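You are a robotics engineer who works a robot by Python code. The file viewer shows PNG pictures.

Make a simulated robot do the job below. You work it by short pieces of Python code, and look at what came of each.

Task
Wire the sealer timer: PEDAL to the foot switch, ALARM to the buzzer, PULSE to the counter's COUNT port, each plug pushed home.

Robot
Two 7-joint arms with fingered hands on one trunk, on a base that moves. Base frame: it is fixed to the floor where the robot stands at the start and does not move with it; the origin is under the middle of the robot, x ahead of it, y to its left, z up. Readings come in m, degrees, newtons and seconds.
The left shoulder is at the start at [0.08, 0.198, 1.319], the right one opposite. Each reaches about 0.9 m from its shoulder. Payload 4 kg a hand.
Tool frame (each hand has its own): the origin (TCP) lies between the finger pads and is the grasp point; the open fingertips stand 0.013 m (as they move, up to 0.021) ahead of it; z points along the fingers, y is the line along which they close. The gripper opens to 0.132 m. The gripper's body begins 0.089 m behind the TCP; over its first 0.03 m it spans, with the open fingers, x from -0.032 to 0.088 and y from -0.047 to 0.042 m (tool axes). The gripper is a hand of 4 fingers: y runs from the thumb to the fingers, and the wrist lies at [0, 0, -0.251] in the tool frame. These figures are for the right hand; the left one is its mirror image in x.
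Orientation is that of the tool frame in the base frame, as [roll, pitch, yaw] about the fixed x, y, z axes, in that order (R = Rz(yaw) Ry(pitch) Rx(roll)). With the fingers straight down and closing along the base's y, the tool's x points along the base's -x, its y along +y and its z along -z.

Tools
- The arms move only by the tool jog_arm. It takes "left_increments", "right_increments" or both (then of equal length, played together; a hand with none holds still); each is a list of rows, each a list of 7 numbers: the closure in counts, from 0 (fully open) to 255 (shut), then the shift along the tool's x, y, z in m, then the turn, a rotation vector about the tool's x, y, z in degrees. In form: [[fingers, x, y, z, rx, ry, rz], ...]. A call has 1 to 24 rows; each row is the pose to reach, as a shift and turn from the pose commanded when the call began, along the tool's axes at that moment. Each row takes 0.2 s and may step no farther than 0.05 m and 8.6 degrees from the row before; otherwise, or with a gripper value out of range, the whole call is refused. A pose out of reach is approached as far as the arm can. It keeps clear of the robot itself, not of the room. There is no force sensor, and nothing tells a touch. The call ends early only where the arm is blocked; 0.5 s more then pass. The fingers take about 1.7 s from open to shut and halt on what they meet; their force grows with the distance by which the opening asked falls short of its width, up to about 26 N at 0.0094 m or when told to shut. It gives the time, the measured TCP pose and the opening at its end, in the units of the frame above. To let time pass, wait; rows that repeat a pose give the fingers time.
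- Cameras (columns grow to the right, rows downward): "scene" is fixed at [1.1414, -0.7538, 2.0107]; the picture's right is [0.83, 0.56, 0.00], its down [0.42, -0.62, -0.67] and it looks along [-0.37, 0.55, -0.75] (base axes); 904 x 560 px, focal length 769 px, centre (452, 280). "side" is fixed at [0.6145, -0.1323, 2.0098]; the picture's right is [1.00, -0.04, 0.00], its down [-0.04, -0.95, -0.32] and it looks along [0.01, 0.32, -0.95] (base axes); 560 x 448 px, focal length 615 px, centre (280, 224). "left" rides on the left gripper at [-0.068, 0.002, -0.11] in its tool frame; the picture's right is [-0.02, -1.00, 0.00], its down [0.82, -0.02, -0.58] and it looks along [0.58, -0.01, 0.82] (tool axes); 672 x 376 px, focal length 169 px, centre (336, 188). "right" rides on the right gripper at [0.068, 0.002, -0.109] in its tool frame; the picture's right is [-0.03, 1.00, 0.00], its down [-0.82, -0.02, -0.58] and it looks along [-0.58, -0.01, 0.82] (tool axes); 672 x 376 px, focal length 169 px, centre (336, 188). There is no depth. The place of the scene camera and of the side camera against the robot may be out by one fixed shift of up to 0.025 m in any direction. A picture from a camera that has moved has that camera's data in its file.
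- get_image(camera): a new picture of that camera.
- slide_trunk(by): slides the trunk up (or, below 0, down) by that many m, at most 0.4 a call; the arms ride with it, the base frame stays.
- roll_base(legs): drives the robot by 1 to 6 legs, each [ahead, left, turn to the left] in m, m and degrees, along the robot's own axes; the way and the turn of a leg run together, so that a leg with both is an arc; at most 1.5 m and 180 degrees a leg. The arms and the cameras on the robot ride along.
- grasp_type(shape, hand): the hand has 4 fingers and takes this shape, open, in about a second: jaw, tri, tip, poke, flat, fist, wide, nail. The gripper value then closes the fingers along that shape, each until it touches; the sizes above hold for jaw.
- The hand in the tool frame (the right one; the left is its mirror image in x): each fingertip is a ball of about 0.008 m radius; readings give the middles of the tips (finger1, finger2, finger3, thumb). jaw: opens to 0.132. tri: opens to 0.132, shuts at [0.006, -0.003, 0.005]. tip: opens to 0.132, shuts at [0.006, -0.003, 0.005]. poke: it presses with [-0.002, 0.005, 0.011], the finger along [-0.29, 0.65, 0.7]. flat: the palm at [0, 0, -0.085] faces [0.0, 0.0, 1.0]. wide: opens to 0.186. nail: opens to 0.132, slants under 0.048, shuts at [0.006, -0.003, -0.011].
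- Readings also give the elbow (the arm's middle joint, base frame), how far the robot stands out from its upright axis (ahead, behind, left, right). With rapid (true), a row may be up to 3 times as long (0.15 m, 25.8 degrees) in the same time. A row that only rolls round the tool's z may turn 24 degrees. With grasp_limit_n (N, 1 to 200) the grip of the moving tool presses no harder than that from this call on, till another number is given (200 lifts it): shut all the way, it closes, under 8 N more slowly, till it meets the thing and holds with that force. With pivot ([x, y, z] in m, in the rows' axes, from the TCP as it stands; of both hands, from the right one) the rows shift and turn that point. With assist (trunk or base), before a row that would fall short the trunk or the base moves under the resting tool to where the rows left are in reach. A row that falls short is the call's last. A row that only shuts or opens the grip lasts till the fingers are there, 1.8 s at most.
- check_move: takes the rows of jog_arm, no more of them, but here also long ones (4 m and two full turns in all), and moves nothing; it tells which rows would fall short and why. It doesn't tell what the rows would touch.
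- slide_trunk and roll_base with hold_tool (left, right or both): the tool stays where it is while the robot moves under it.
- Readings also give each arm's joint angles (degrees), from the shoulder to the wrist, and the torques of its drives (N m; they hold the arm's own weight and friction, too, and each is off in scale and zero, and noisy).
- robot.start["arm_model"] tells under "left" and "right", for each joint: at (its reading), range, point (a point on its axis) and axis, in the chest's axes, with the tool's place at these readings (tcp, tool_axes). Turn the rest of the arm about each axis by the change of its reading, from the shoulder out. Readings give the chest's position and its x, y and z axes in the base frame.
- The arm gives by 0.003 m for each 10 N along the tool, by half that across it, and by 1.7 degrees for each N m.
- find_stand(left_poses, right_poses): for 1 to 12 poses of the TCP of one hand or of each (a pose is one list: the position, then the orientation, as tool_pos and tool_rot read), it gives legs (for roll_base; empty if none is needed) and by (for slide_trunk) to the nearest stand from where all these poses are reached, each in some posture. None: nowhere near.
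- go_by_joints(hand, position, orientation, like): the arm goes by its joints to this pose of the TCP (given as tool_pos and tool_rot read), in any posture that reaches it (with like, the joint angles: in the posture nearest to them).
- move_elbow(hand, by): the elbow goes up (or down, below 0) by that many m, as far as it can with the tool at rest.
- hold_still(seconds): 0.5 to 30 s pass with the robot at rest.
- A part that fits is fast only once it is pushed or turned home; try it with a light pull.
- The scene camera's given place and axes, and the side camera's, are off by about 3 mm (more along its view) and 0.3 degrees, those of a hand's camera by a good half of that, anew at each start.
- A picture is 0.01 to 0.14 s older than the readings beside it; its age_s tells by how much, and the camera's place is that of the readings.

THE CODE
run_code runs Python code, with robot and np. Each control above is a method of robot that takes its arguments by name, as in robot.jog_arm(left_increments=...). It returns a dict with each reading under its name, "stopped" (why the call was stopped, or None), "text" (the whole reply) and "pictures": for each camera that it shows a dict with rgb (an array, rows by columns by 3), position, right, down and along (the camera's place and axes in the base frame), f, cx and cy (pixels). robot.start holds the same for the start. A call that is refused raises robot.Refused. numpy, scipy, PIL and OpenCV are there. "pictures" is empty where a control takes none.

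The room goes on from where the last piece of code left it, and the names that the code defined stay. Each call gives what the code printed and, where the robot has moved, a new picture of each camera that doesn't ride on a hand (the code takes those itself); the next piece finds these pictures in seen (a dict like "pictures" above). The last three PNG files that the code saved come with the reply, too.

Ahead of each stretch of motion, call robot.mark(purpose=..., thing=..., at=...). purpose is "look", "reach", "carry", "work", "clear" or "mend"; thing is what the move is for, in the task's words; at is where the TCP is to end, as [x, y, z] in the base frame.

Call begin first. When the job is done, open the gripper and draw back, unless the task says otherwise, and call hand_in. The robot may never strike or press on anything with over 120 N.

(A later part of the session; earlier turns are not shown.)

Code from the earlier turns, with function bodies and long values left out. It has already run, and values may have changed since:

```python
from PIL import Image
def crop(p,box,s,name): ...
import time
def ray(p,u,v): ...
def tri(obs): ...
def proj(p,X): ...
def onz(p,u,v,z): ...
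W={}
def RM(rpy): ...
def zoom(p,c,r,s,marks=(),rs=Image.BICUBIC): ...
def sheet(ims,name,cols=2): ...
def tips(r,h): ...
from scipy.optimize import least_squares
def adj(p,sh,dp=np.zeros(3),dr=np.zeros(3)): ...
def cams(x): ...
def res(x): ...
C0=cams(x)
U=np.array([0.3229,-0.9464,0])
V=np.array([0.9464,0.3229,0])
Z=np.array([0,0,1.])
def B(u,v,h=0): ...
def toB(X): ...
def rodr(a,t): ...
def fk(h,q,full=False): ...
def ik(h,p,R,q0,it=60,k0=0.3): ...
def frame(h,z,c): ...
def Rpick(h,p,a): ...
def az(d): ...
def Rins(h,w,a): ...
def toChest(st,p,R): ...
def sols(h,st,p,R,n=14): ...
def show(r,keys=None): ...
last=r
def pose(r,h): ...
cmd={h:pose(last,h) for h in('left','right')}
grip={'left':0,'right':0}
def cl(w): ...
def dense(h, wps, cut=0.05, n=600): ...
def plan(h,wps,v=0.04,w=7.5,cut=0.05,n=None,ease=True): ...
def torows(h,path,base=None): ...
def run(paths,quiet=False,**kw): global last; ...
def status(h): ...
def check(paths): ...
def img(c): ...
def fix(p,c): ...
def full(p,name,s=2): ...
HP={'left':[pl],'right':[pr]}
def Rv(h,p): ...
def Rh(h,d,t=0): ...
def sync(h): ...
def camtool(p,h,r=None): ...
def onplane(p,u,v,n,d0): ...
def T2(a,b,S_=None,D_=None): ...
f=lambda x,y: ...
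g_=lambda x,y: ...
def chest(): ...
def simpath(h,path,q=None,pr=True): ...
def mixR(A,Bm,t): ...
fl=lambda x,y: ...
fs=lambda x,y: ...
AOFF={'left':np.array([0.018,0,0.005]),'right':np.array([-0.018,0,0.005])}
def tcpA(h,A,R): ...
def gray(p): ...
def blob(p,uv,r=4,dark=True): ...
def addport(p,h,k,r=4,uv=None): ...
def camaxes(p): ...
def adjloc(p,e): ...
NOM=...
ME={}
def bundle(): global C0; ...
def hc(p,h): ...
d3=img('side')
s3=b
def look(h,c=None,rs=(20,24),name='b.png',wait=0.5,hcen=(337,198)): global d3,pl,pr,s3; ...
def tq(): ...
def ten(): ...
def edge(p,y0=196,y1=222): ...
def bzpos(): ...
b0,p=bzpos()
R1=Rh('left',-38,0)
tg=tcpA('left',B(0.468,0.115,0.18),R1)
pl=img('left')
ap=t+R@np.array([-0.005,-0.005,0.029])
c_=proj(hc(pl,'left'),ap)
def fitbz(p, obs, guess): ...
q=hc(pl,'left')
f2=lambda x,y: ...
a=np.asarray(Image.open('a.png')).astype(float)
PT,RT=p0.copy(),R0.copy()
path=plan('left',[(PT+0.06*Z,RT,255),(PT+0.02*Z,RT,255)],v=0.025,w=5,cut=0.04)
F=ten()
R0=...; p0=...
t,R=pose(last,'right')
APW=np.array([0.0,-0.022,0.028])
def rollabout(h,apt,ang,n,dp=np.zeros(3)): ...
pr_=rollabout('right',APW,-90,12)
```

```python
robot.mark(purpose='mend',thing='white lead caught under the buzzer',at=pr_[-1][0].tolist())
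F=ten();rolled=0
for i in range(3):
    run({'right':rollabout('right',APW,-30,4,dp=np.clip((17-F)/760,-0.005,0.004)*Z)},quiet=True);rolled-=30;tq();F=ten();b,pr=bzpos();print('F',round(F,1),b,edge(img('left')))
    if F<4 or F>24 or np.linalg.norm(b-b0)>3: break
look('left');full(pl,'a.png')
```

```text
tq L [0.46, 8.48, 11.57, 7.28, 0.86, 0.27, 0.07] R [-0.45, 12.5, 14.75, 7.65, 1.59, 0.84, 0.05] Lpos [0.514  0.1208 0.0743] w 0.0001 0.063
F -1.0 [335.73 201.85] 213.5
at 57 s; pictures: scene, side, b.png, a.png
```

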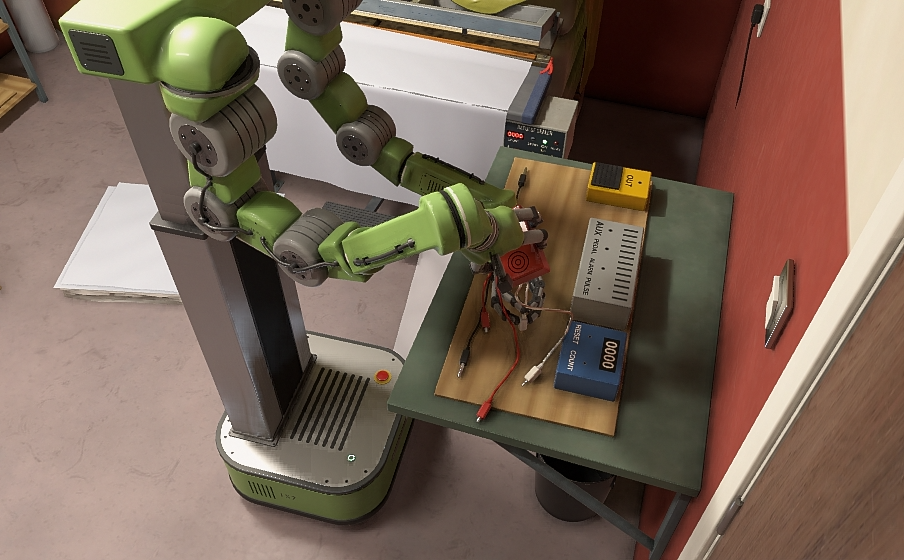

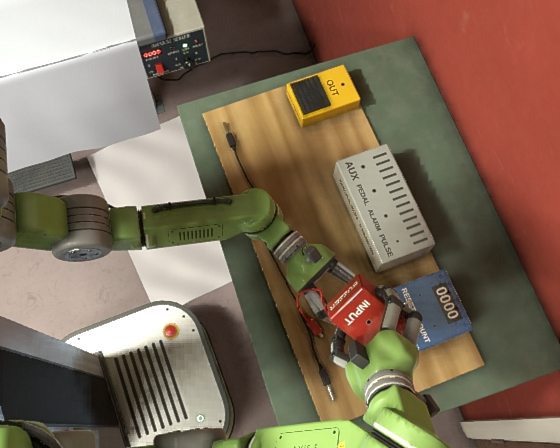

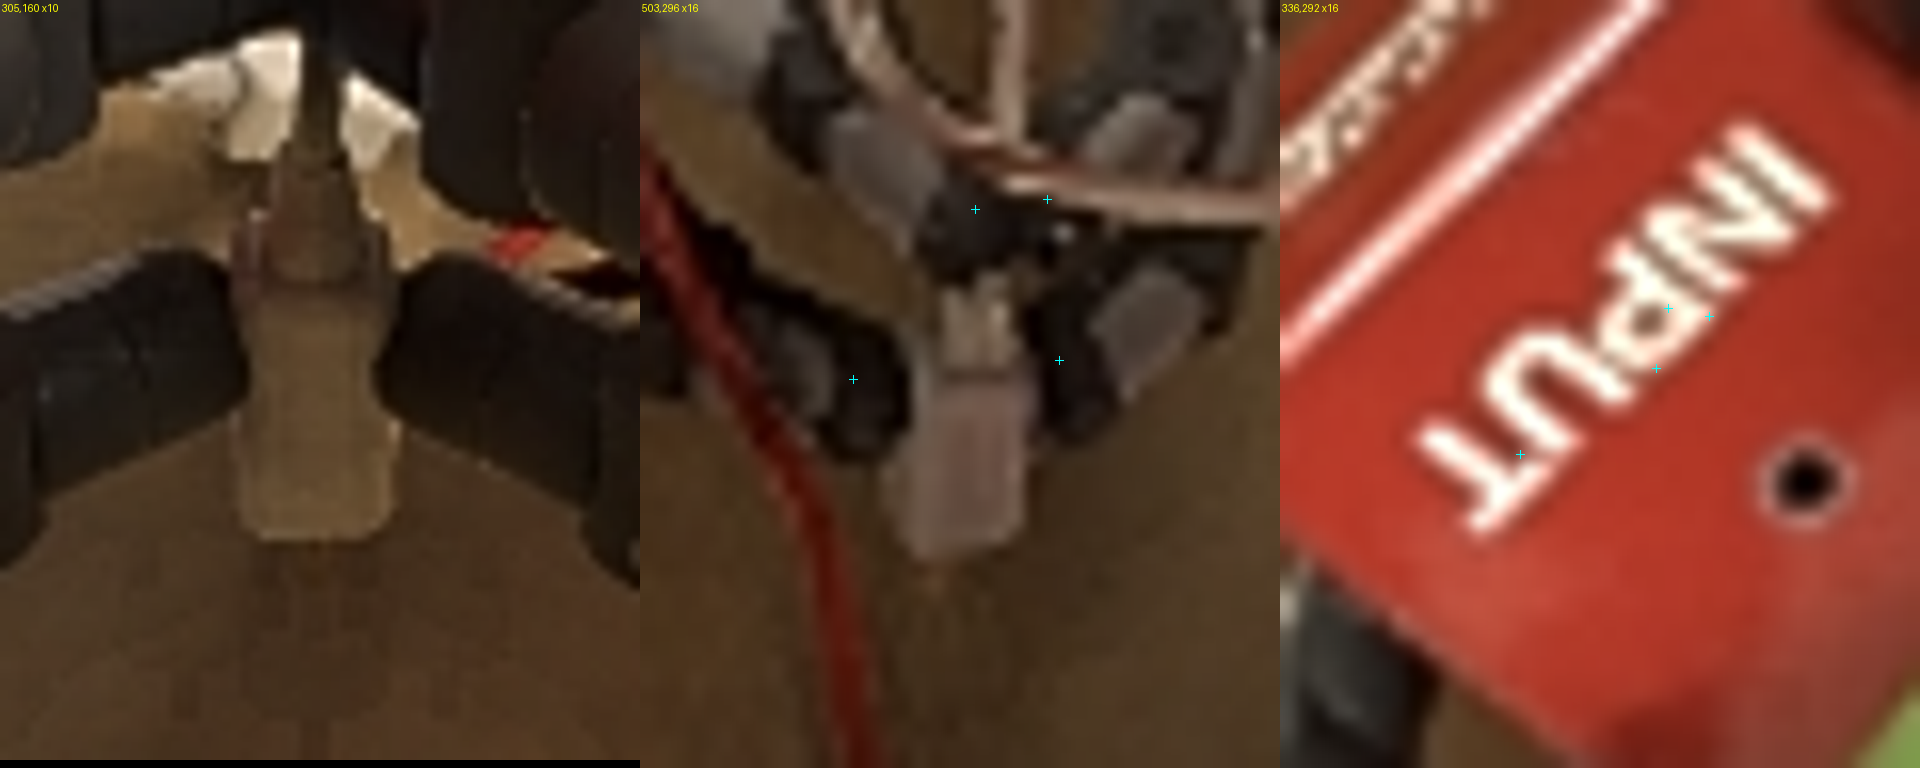

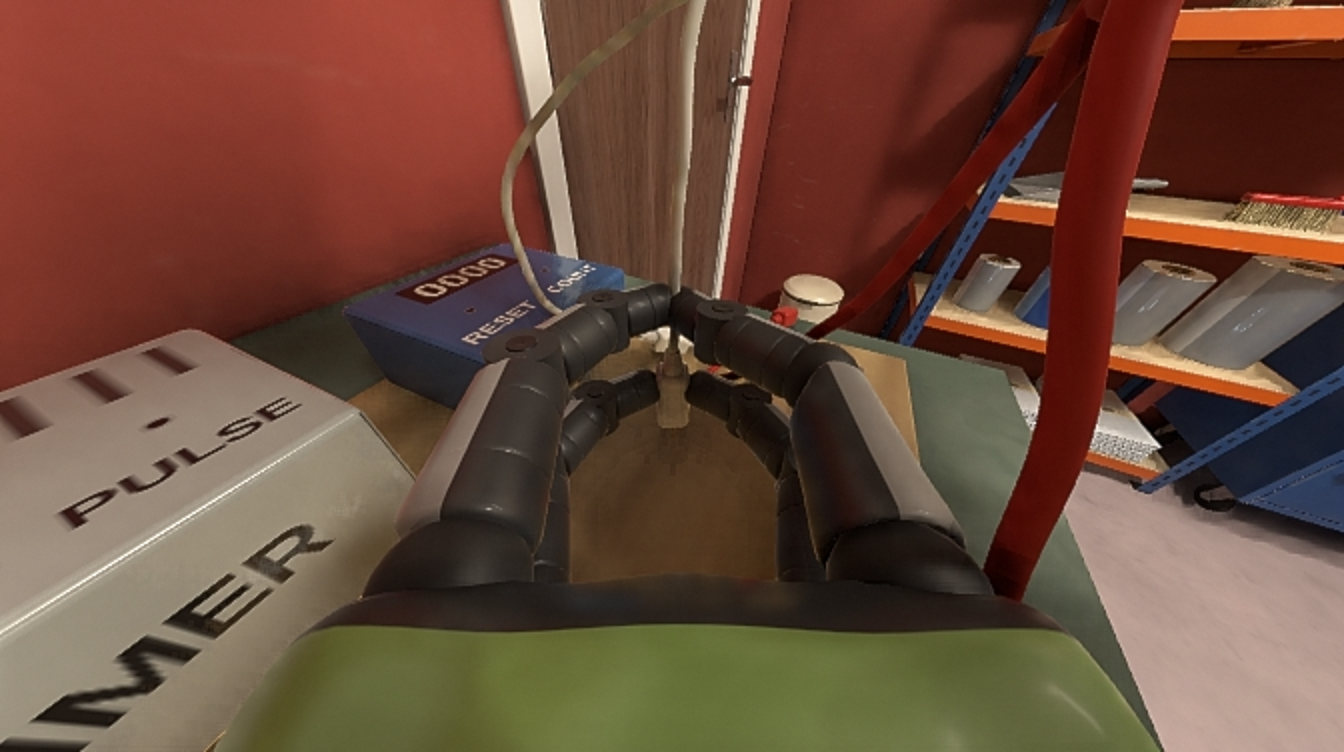

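```python
def gam(im,g=0.7):
    a=np.asarray(im).astype(float)/255;return Image.fromarray(np.clip(a**g*255,0,255).astype(np.uint8))
def stretch(im):
    a=np.asarray(im).astype(float);lo,hi=np.percentile(a[30:],1),np.percentile(a[30:],99.5);return Image.fromarray(np.clip((a-lo)/(hi-lo)*255,0,255).astype(np.uint8))
pa=HP['left'][5] if False else None
sheet([stretch(zoom(pl,(337,198),(18,28),18)),stretch(zoom(HP['left'][-2],(337,198),(18,28),18)),stretch(zoom(s3,(523,320),(18,28),18))],'a.png',3)
```

```text
at 57 s; pictures: a.png
```

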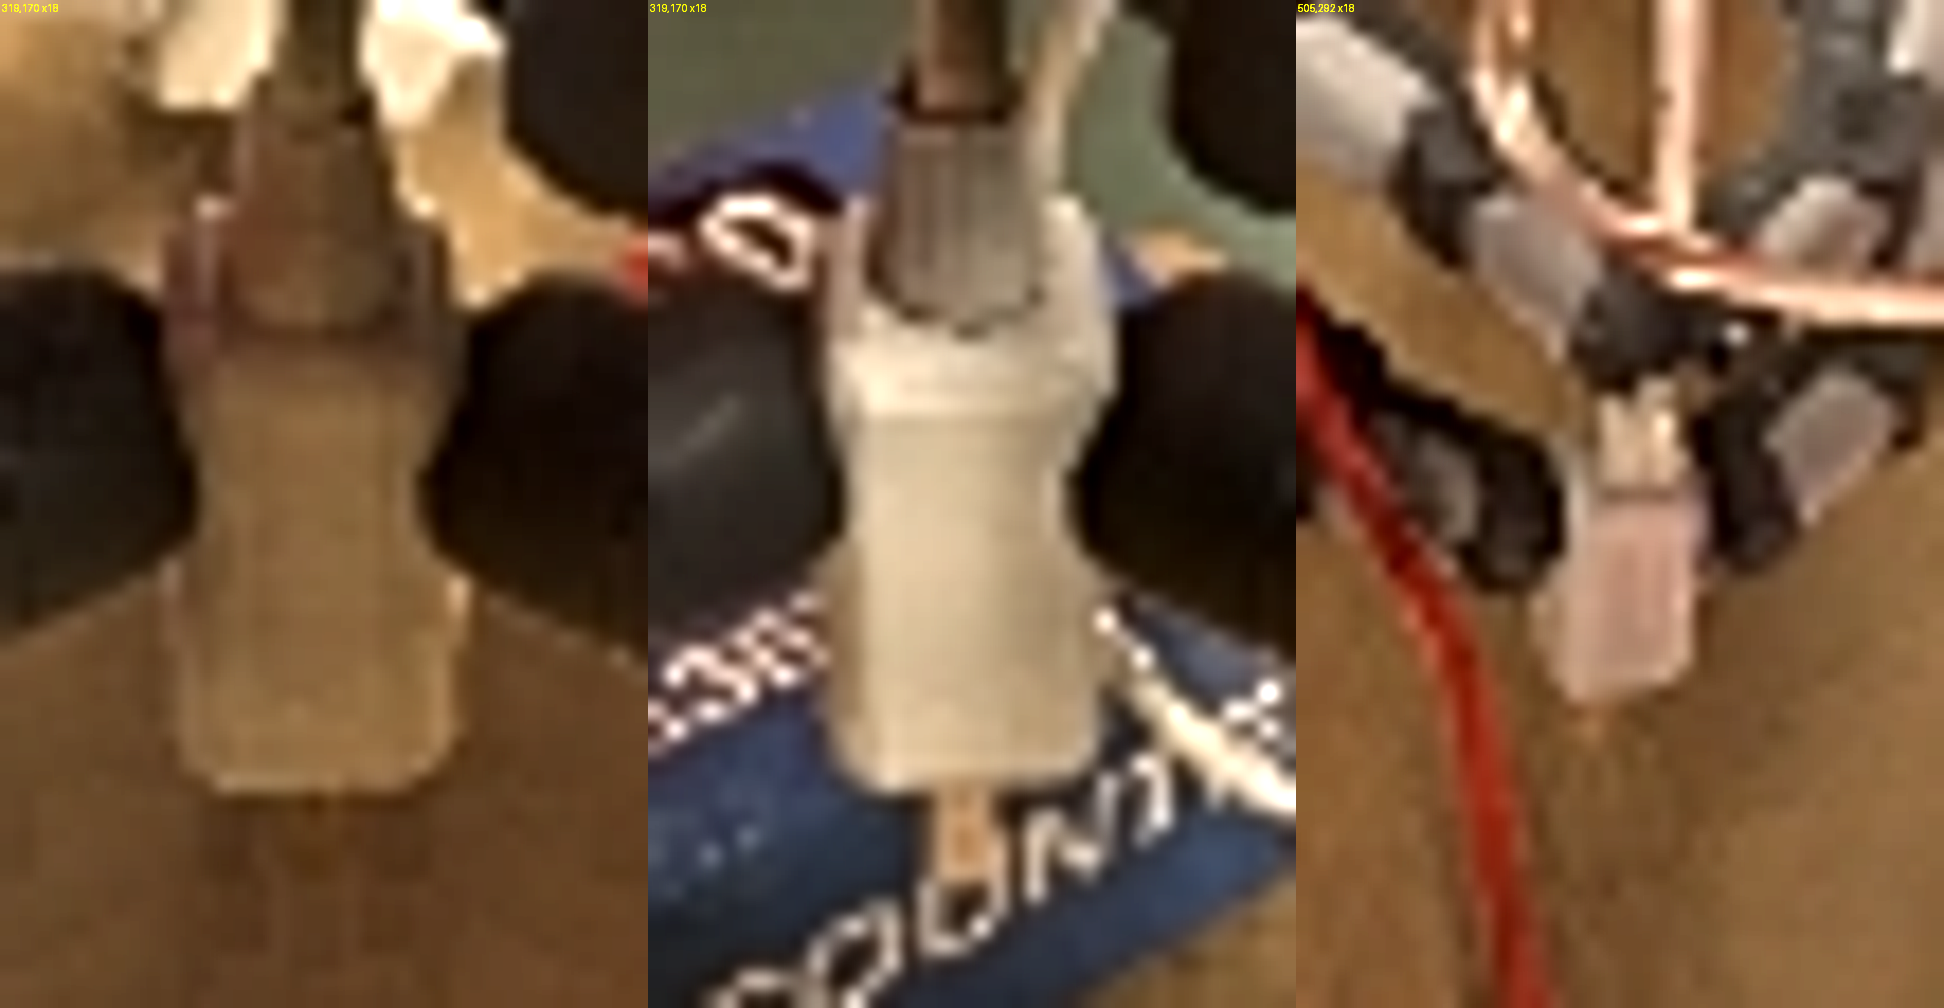

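```python
g1=lambda x,y:(319+x/18,170+y/18);g3=lambda x,y:(505+(x-1296)/18,292+y/18)
t,R=pose(last,'left');q=hc(pl,'left')
XA,e=tri([(q,336.4,192.8),(C0['scene'],*g3((1515+1745)/2,(520+490)/2))]);print('A',np.round(R.T@(XA-t),4),e)
for nm,a,b in [('tip',g1(315,880),g3(1592,735)),('relief base',g1(312,280),g3(1637,452)),('centre',g1(313,497),g3(1620,560))]:
    X,e=tri([(q,*a),(C0['scene'],*b)]);print(nm,np.round(R.T@(X-t),4),np.round(e,4))
# sizes from the plugs lying flat
p1=hc(HP['left'][1],'left')
for nm,(x,y),hh in [('blk tip',(182,790),0.0065),('blk face',(478,800),0.0065),('blk rear',(782,800),0.0065),('blk relief',(875,810),0.0065),('blk top far',(630,715),0.013),('blk bottom near',(630,885),0.013)]:
    print(nm,np.round(toB(onz(p1,307+x/12,58+(y-528)/12,0.8464+hh)),4))
for nm,(x,y),hh in [('red tip',(287,212),0.0065),('red face',(398,235),0.0065),('red rear',(738,297),0.0065),('red relief',(850,320),0.0065)]:
    print(nm,np.round(toB(onz(p1,317+x/12,4+y/12,0.8464+hh)),4))
CT={h:adjloc(NOM[h],ME[h]) for h in NOM}
def plugpts(c,th,w=0.0135,L=0.030,lp=0.014,lr=0.012,h='left'):
    sx=1 if h=='left' else -1
    p=np.array([sx*np.cos(th),0,np.sin(th)]);n=np.array([sx*np.sin(th),0,-np.cos(th)])
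    return dict(tip=c+p*(L/2+lp),rb=c-p*L/2,rt=c-p*(L/2+lr),nb=c+p*(L/2-0.0005)+n*(w/2-0.0005),fr=c-p*(L/2-0.0005)-n*(w/2-0.0005))
ob=dict(tip=g1(315,880),rb=g1(312,280),rt=g1(312,95),nb=g1(313,793),fr=g1(312,200))
for th0 in(0,5,10,15):
    f=lambda x:np.concatenate([proj(CT['left'],plugpts(x[:3],np.radians(th0))[k])-ob[k] for k in ob])
    so=least_squares(f,[0.025,0,0.005]);print(th0,np.round(so.x,4),np.round(so.fun[1::2],2),np.round(plugpts(so.x,np.radians(th0))['tip'],4))
```

```text
A [0.0184 0.0011 0.0052] [5.7036242174331215e-05, 5.703624217446169e-05]
tip [ 0.0539 -0.0001  0.0099] [0.0001 0.0001]
relief base [0.0104 0.0013 0.0041] [0. 0.]
centre [0.0253 0.0006 0.0073] [0.0002 0.0002]
blk tip [0.0404 0.0331 0.0049]
blk face [0.0703 0.0333 0.0049]
blk rear [0.1011 0.0344 0.0049]
blk relief [0.1106 0.0338 0.0049]
blk top far [0.0841 0.041  0.0114]
blk bottom near [0.0858 0.0269 0.0114]
red tip [0.0605 0.0847 0.0049]
red face [0.0702 0.0836 0.0049]
red rear [0.1004 0.0806 0.0049]
red relief [0.1106 0.0795 0.0049]
0 [0.0363 0.     0.02  ] [ 0.29  0.02 -0.84 -0.61  1.22] [0.0653 0.     0.02  ]
5 [0.0303 0.0002 0.0122] [-0.22  0.3  -0.72 -0.06  0.73] [0.0592 0.0002 0.0147]
10 [0.0237 0.0004 0.0037] [-0.81  0.63 -0.55  0.51  0.17] [0.0522 0.0004 0.0088]
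15 [ 0.0165  0.0006 -0.0054] [-1.53  1.02 -0.31  1.12 -0.49] [0.0445 0.0006 0.0021]
at 57 s; pictures: none, as the robot has not moved
```

```python
TIP=np.array([0.054,0.0003,0.0103])
def tcpT(Xtip,R,tip=None): return np.array(Xtip)-R@(TIP if tip is None else tip)
sync('left')
RI=Rh('left',-38,8);hov=tcpT(W['pulse']+0.012*Z,RI)
R1=Rh('left',-60,6)
path=plan('left',[(tcpA('left',B(0.48,0.13,0.125),R1),R1,255),(hov+0.012*Z-0.02*V,RI,255),(hov,RI,255)],v=0.03,w=5,cut=0.04)
simpath('left',path[-1:]);c=check({'left':path})
robot.mark(purpose='carry',thing='white plug to PULSE',at=hov.tolist())
run({'left':path});tq()
def lookins(h,port,name='b.png',wait=0.4,hcen=(337,220)):
    global pl,pr,s3,d3,ph
    time.sleep(wait)
    p=img(h);s3=img('scene');d3=img('side');HP[h].append(p);ph=p
    t,R=pose(last,h);T=t+R@TIP;Pw=W[port]
    a=zoom(p,hcen,(20,27),16,[proj(hc(p,h),Pw),proj(CT[h],TIP)])
    b=zoom(s3,proj(C0['scene'],Pw+0.012*Z),(16,22),20,[proj(C0['scene'],Pw),proj(C0['scene'],T)])
    c=zoom(d3,proj(C0['side'],Pw+0.012*Z),(16,22),20,[proj(C0['side'],Pw),proj(C0['side'],T)])
    sheet([a,b,c],name,3);print('tip-port mm',np.round((toB(T)-toB(Pw))*1e3,1))
lookins('left','pulse');full(ph,'a.png')
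```

```text
[ -7 -19  56  53  83 -38  24] 0.0 elbow [ 0.23 -0.26  0.2 ]
every row is in reach
left fingertips at the last pose, as now bent (base frame): [[0.849, 0.199, 1.002], [0.845, 0.206, 0.967], [0.837, 0.184, 0.967], [0.846, 0.191, 1.002]]
left t 58.8 B [0.4175 0.243  0.1374] err mm(uvz) [ 0.3 -0.3 -0.5] rot err [ 0.2 -0.3  0.1] w 0.0001 q [-6.8, -18.4, 54.3, 56.1, 83.0, -38.7, 25.2]
  tq L [0.25, 9.87, 12.77, 7.48, 0.47, 0.52, 0.05] R [-0.46, 12.02, 14.92, 7.39, 1.49, 0.93, -0.01] Lpos [0.4175 0.243  0.1374] w 0.0001 0.063
tip-port mm [ 0.4 -0.  11.5]
at 59 s; pictures: scene, side, b.png, a.png
```

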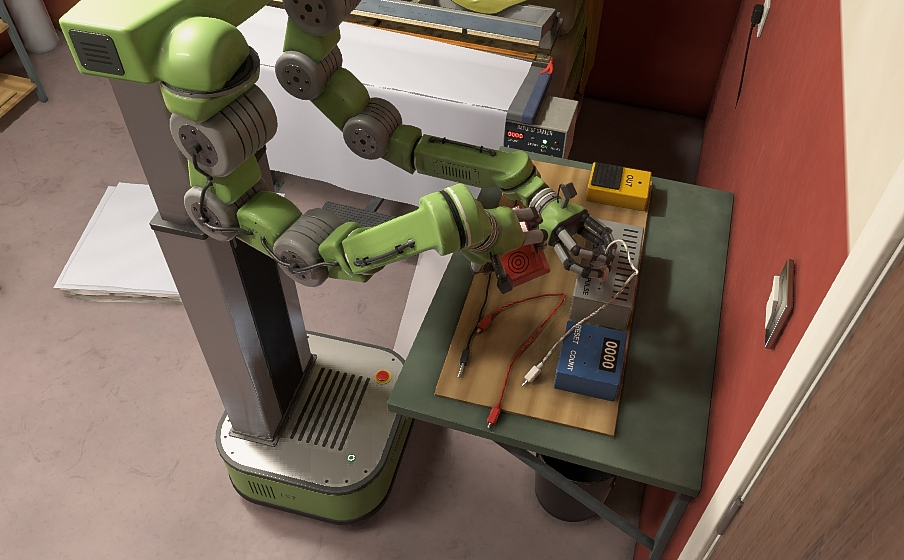

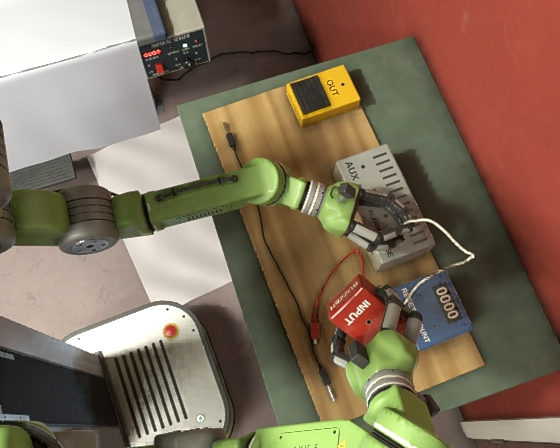

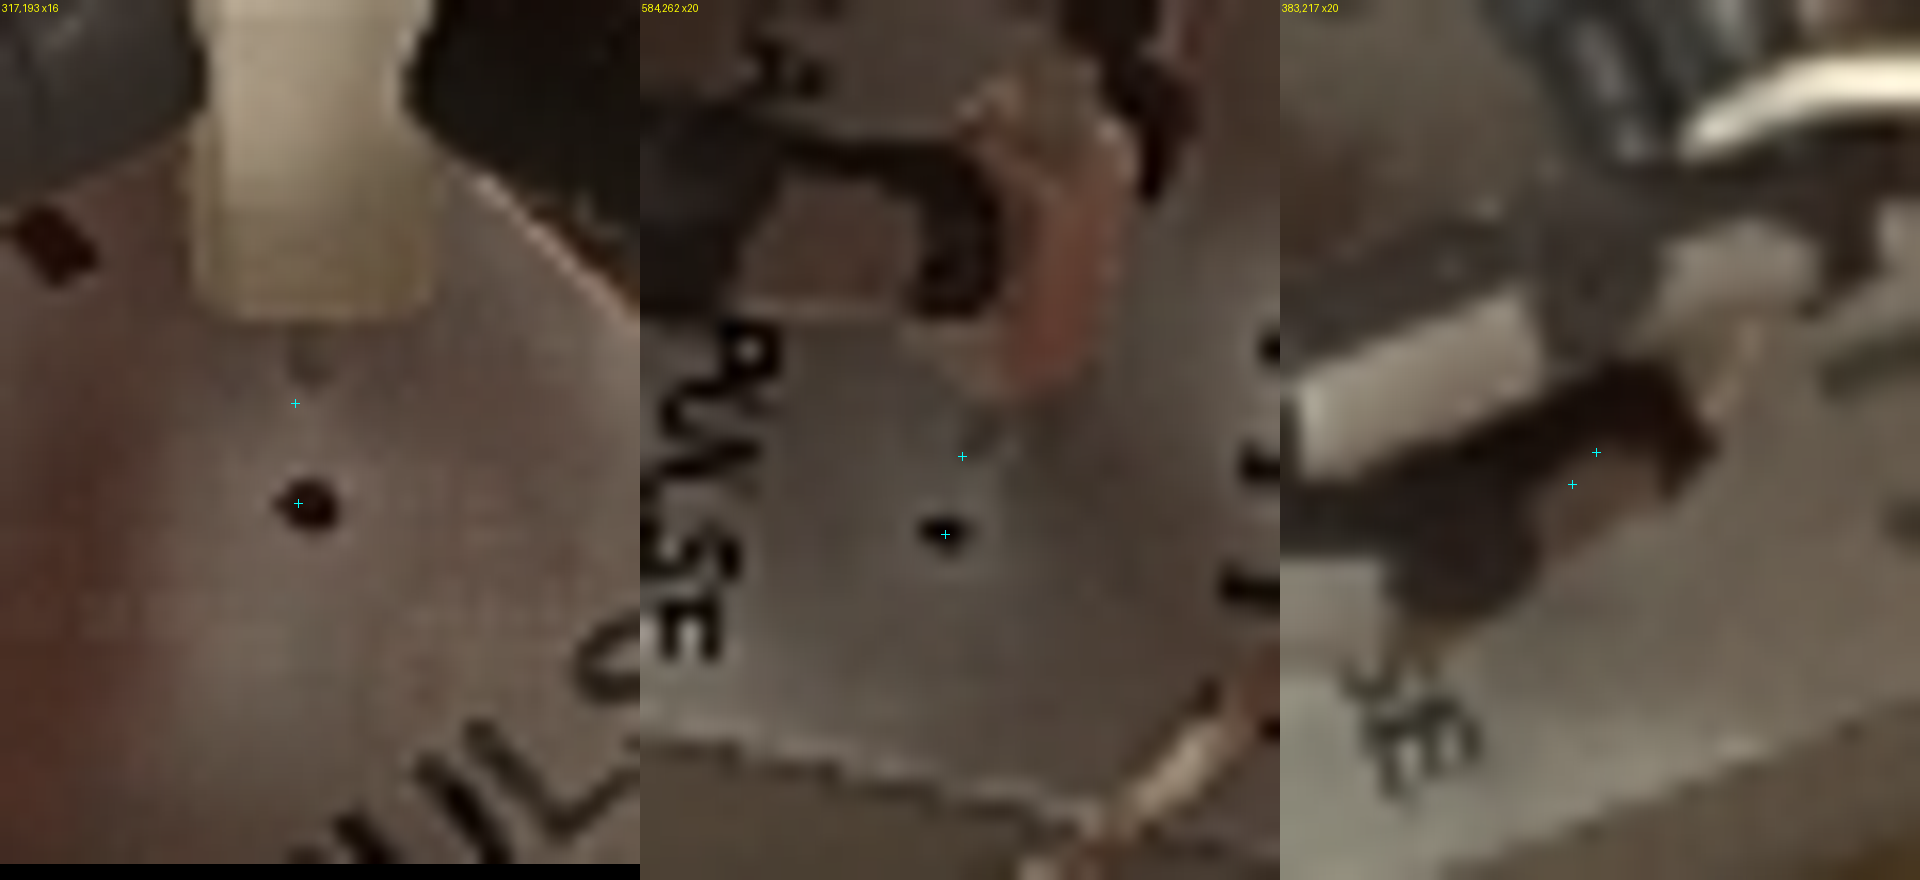

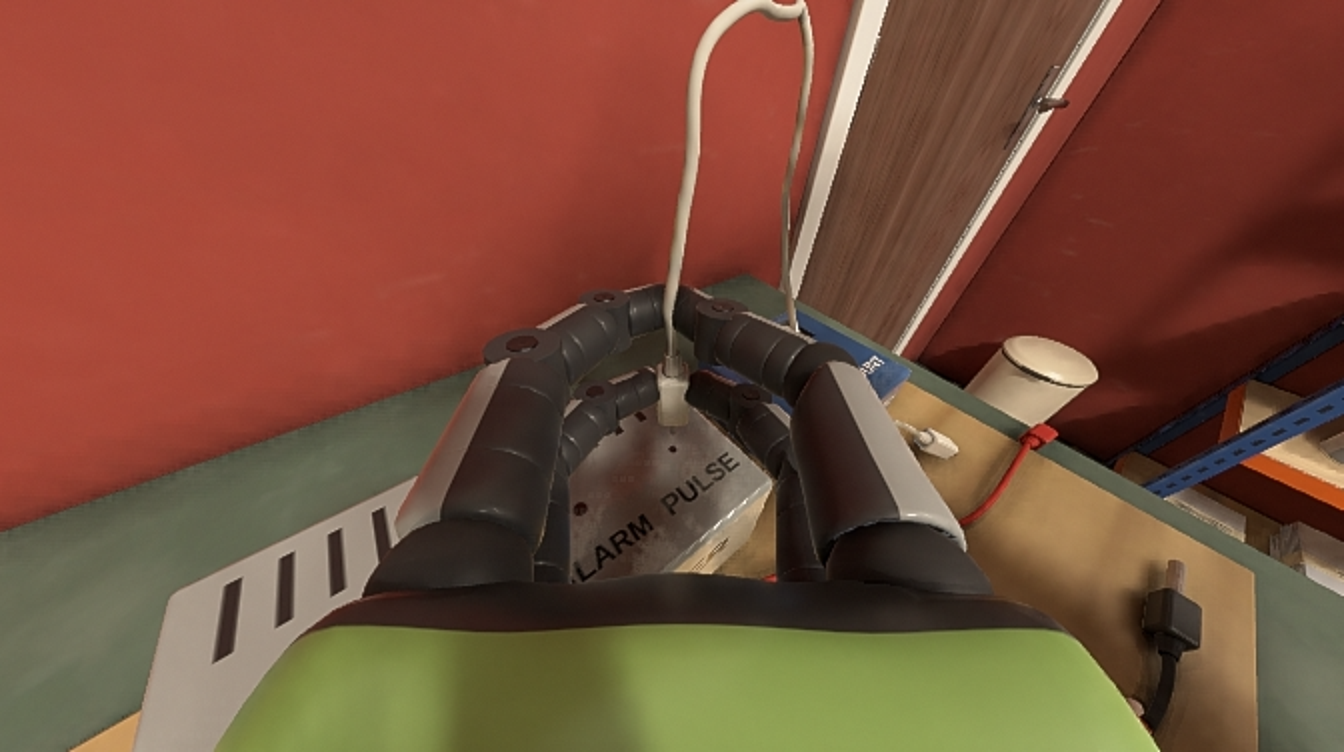

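```python
b,pr=bzpos();print('buzzer in hand',b,b0)
def stretch(im,lo=1,hi=99.5):
    a=np.asarray(im).astype(float);l,h_=np.percentile(a[30:],lo),np.percentile(a[30:],hi);return Image.fromarray(np.clip((a-l)/(h_-l)*255,0,255).astype(np.uint8))
def avg(c,n=6):
    ps=[img(c) for i in range(n)];p=dict(ps[-1]);p['rgb']=np.mean([q['rgb'] for q in ps],0);return p,np.std([q['rgb'].astype(float) for q in ps],0).mean()
pa,sd_=avg('left');sa,sd2=avg('scene');print(sd_,sd2)
print(blob(pa,(336.4,224.6),4),blob(sa,(599.2,288.6),2.6))
sheet([stretch(zoom(pa,(337,217),(12,13),36),5),stretch(zoom(sa,(602,280),(12,13),36),5)],'a.png',2)
```

```text
buzzer in hand [335.77 201.55] [335.01 201.91]
4.4299314277087944 0.6714706399957532
[336.67481203 225.13521303] [599.14825254 288.61223224]
at 62 s; pictures: a.png
```

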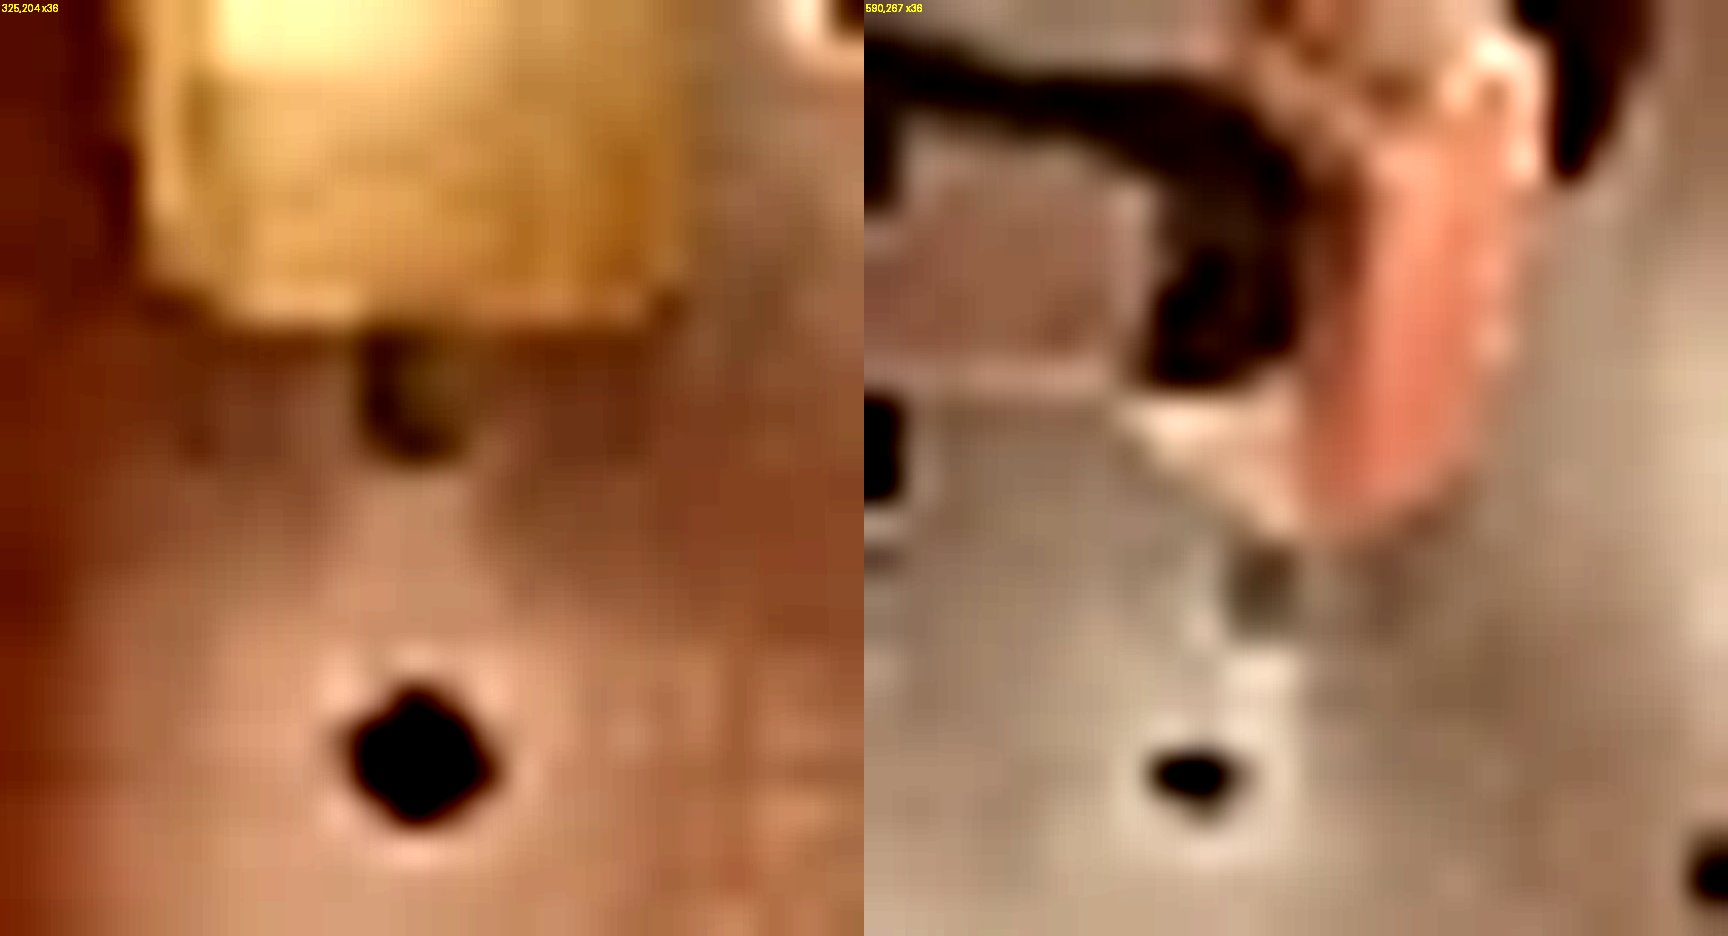

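```python
def offs(h,ph_,tipH,holeH,tipS,holeS,cam='scene'):
    q=hc(ph_,h);T,e1=tri([(q,*tipH),(C0[cam],*tipS)]);H,e2=tri([(q,*holeH),(C0[cam],*holeS)])
    t,R=pose(last,h);print('tip-hole uvz mm',np.round((toB(T)-toB(H))*1e3,2),'res',round(e1[0]*1e3,2),round(e2[0]*1e3,2),'hole',np.round(toB(H),4),'tip in tool',np.round(R.T@(T-t),4));return T-H
d=offs('left',pa,(336.5,216.0),(336.67,225.13),(600.9,284.3),(599.15,288.6))
d_=offs('left',pa,(336.5,216.5),(336.67,225.13),(600.9,284.6),(599.15,288.6))
ims=[img('left') for i in range(3)];print([np.round(blob(p,(336.6,225),4),2) for p in ims],[p['position'] for p in ims])
```

```text
tip-hole uvz mm [ 0.58  1.48 13.27] res 0.34 0.45 hole [0.4189 0.245  0.0713] tip in tool [0.0519 0.0006 0.011 ]
tip-hole uvz mm [ 0.6   1.55 12.44] res 0.4 0.45 hole [0.4189 0.245  0.0713] tip in tool [0.0527 0.0006 0.0112]
[array([336.67, 225.12]), array([336.67, 225.13]), array([336.68, 225.15])] [array([0.7485, 0.2313, 1.0679]), array([0.7485, 0.2313, 1.0679]), array([0.7485, 0.2313, 1.0679])]
at 65 s; pictures: none, as the robot has not moved
```

```python
TIP=np.array([0.0523,0.0006,0.0111])
def nudge(h,du=0,dv=0,dz=0,n=2,R=None,g=None,**kw):
    p0,R0=cmd[h];return run({h:plan(h,[(p0+1e-3*(du*U+dv*V+dz*Z),R0 if R is None else R,grip[h] if g is None else g)],n=n,ease=False)},**kw)
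robot.mark(purpose='work',thing='white plug into PULSE',at=(cmd['left'][0]-0.027*Z).tolist())
nudge('left',-0.6,-1.5,-10,n=3);tq()
def fine(h,port,hcen=(337,217),rh=4,rsn=2.6,name='a.png',wait=0.8,cam='scene',sz=(12,13,36)):
    global pa,sa
    time.sleep(wait);pa=img(h);sa=img(cam);HP[h].append(pa);Pw=W[port]
    sheet([stretch(zoom(pa,hcen,sz[:2],sz[2],[proj(hc(pa,h),Pw)]),3),stretch(zoom(sa,proj(C0[cam],Pw+0.012*Z),sz[:2],sz[2],[proj(C0[cam],Pw)]),3)],name,2)
    print('pred hole',np.round(proj(hc(pa,h),Pw),2),np.round(proj(C0[cam],Pw),2),'tip px',np.round(proj(CT[h],TIP),2))
fine('left','pulse')
```

```text
left t 66.2 B [0.4148 0.2403 0.1263] err mm(uvz) [-1.8 -1.4 -1.6] rot err [ 0.3 -0.3  0.1] w 0.0001 q [-6.7, -17.8, 52.0, 56.3, 85.0, -38.3, 22.5]
  tq L [0.81, 9.87, 12.48, 7.19, 0.41, 0.39, 0.08] R [-0.51, 12.39, 14.54, 7.27, 1.54, 0.87, 0.03] Lpos [0.4148 0.2403 0.1263] w 0.0001 0.063
pred hole [334.9  216.92] [599.26 288.72] tip px [335.23 216.42]
at 67 s; pictures: scene, side, a.png
```

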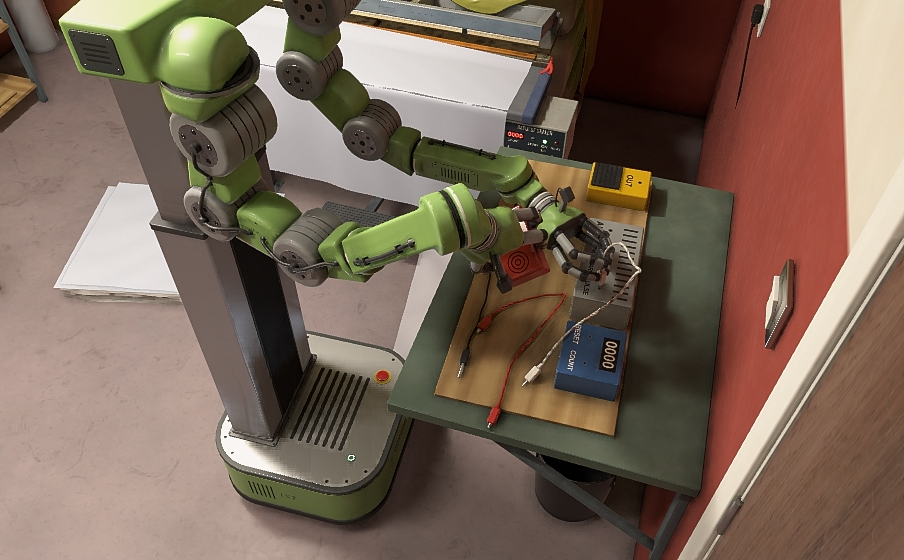

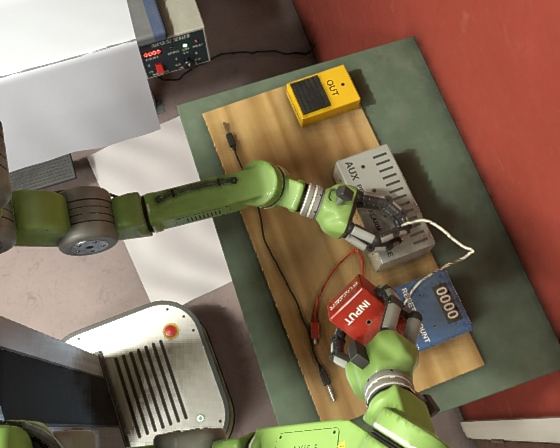

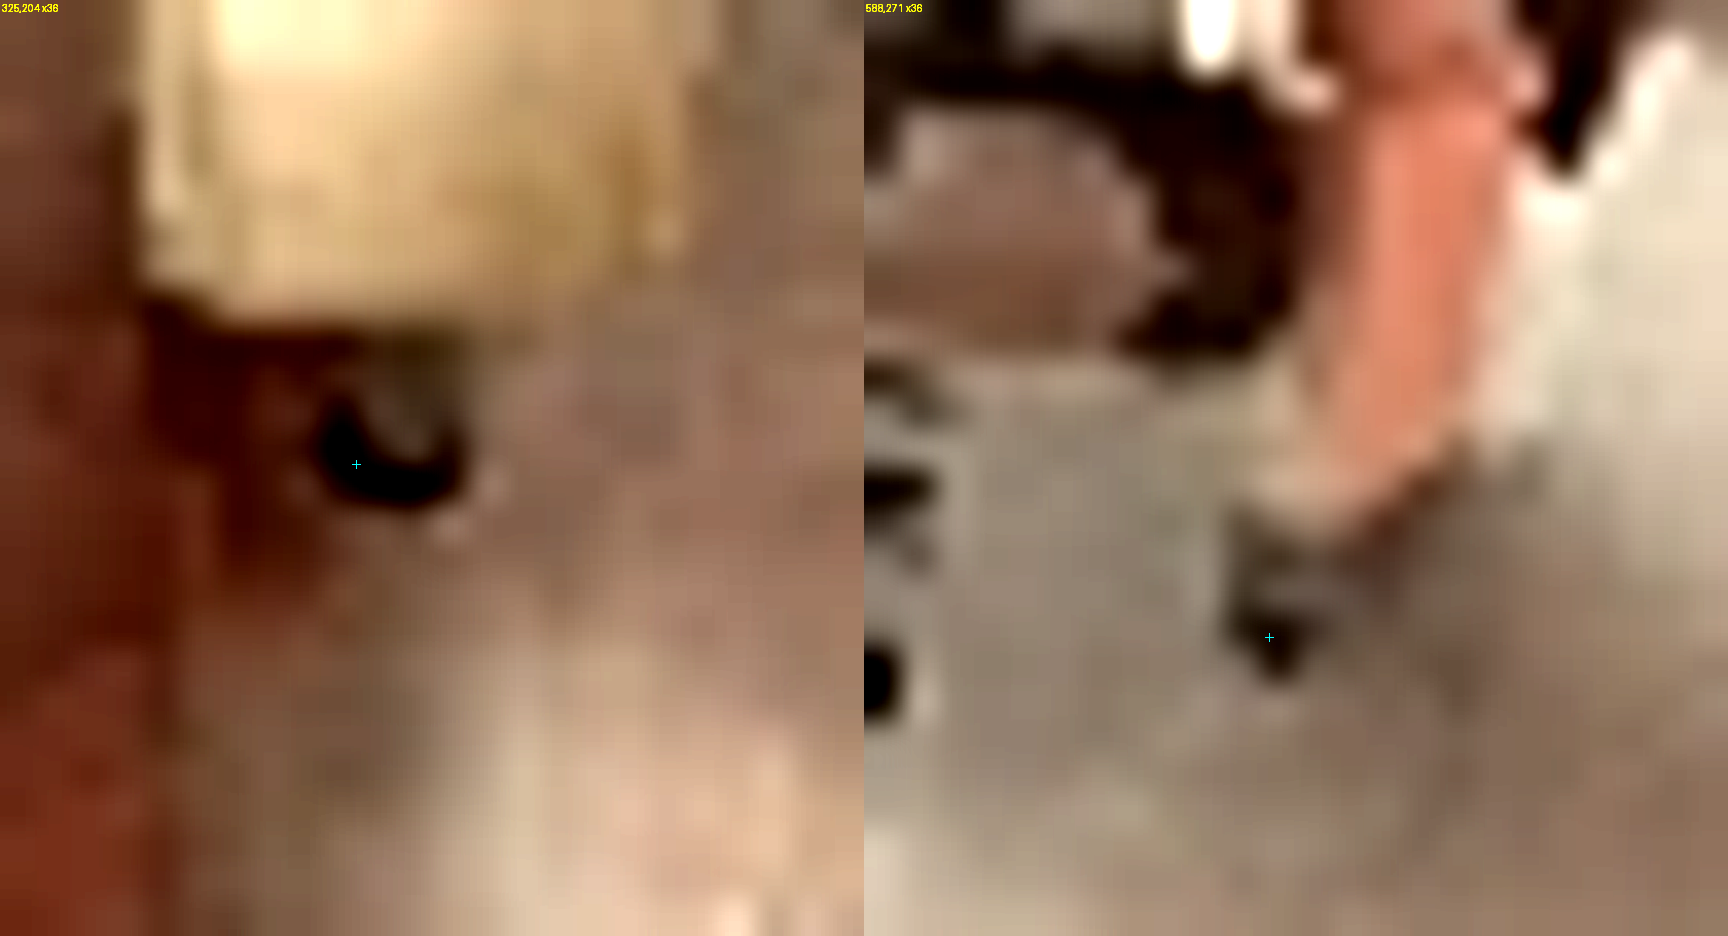

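```python
d=offs('left',pa,(336.5,216.2),(335.85,216.35),(598.95,288.3),(599.15,288.6))
dB=np.array([d@U,d@V,d[2]])*1e3
def jac(h,r=None):
    r=r or last;c=np.array(r['chest position']);Rc=rodr(Z,np.radians(r['robot x, y, heading'][2]));T,Rt_,ax,pt=fk(h,np.array(r[h+'_joint angles']),True)
    X=T+Rt_@AOFF[h];return (Rc@np.cross(ax,X-pt).T)
def force(h,t0):
    J=jac(h);dt=np.array(last[h+'_joint torques'])-t0;wt=1/np.array([.3,.4,.35,.25,.08,.08,.05])
    F=np.linalg.lstsq(J.T*wt[:,None],dt*wt,rcond=None)[0];return np.round([F@U,F@V,F[2]],1)
T0=np.array(last['left_joint torques'])
p0,R0=cmd['left'];c1=p0-dB[0]*1e-3*U-dB[1]*1e-3*V
run({'left':[(c1,R0,255),(c1-0.003*Z,R0,255),(c1-0.007*Z,R0,255)]});print('force by hand uvz',force('left',T0))
fine('left','pulse',wait=0.2)
```

```text
tip-hole uvz mm [ 0.2  -0.59  0.83] res 0.34 0.21 hole [0.4193 0.2452 0.0719] tip in tool [ 0.0523 -0.0011  0.0134]
left t 70.7 B [0.416  0.2414 0.1214] err mm(uvz) [-0.4 -1.   0.5] rot err [ 0.3 -0.4  0.2] w 0.0001 q [-6.8, -17.1, 50.8, 56.1, 86.0, -37.9, 21.1]
force by hand uvz [ 1.3 -0.1 -2.7]
pred hole [334.53 214.78] [599.26 288.72] tip px [335.23 216.42]
at 71 s; pictures: scene, side, a.png
```

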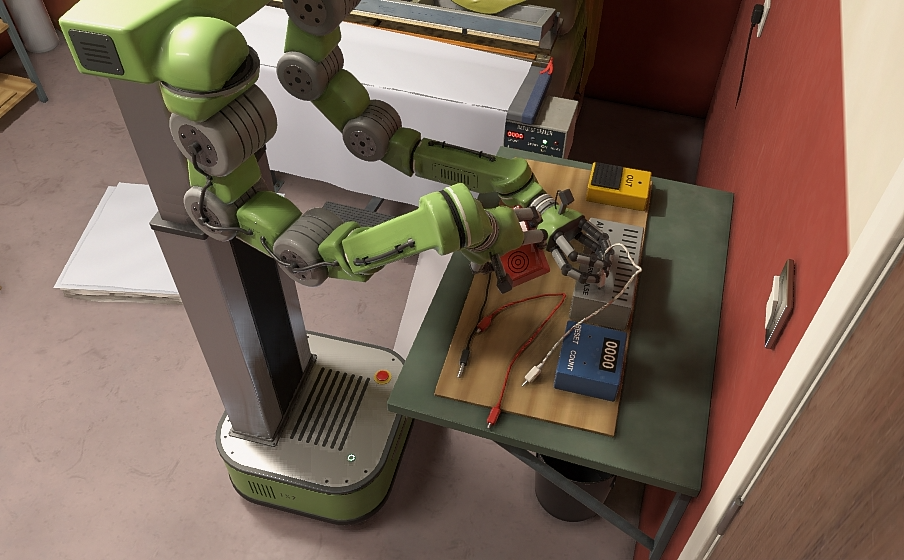

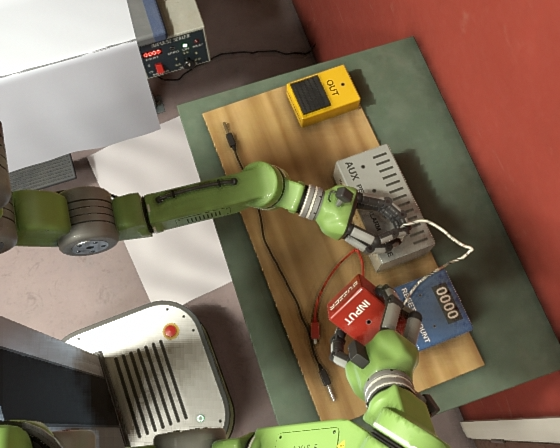

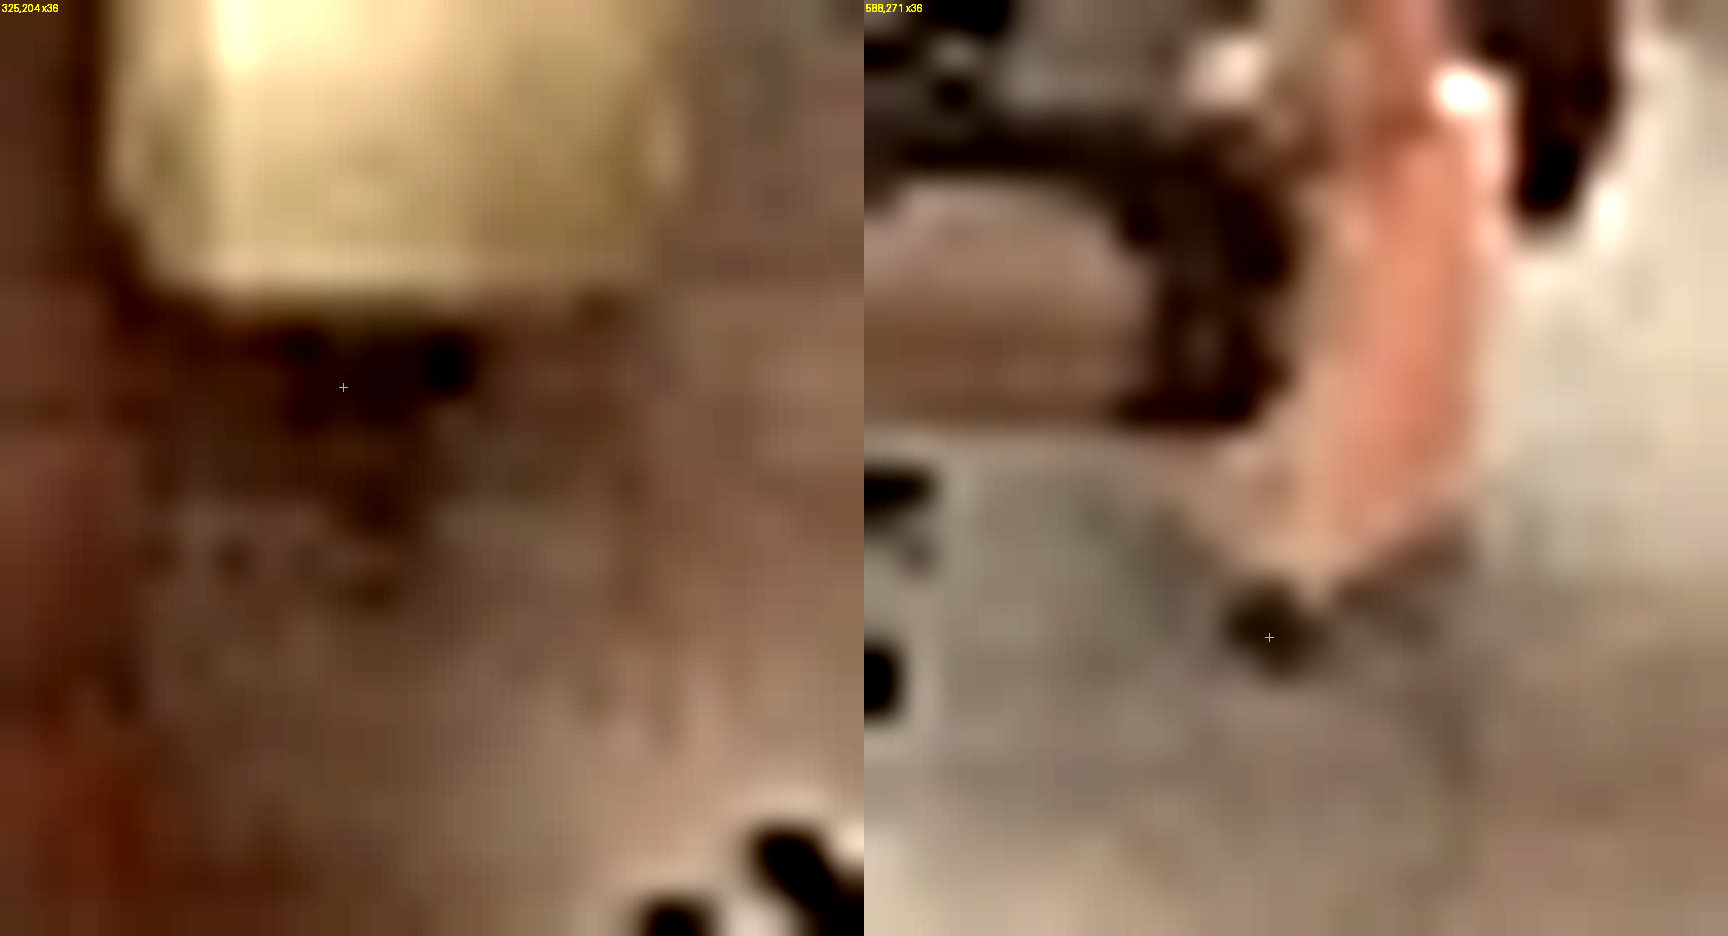

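```python
def push(h,steps,Fmax=16):
    for dz in steps:
        nudge(h,dz=-dz,n=2 if dz<6 else 3,quiet=True);F=force(h,T0);p,R=pose(last,h)
        print('cmd h',round(toB(cmd[h][0])[2],4),'meas',np.round(toB(p),4),'F',F)
        if -F[2]>Fmax: break
push('left',[9,6],14)
fine('left','pulse',wait=0.2,hcen=(337,205),sz=(18,20,24))
```

```text
cmd h 0.1119 meas [0.4152 0.2409 0.1162] F [  1.8   1.7 -10.6]
cmd h 0.1059 meas [0.4163 0.2407 0.1147] F [  1.3   1.5 -15.6]
pred hole [336.11 209.95] [599.26 288.72] tip px [335.23 216.42]
at 73 s; pictures: scene, side, a.png
```

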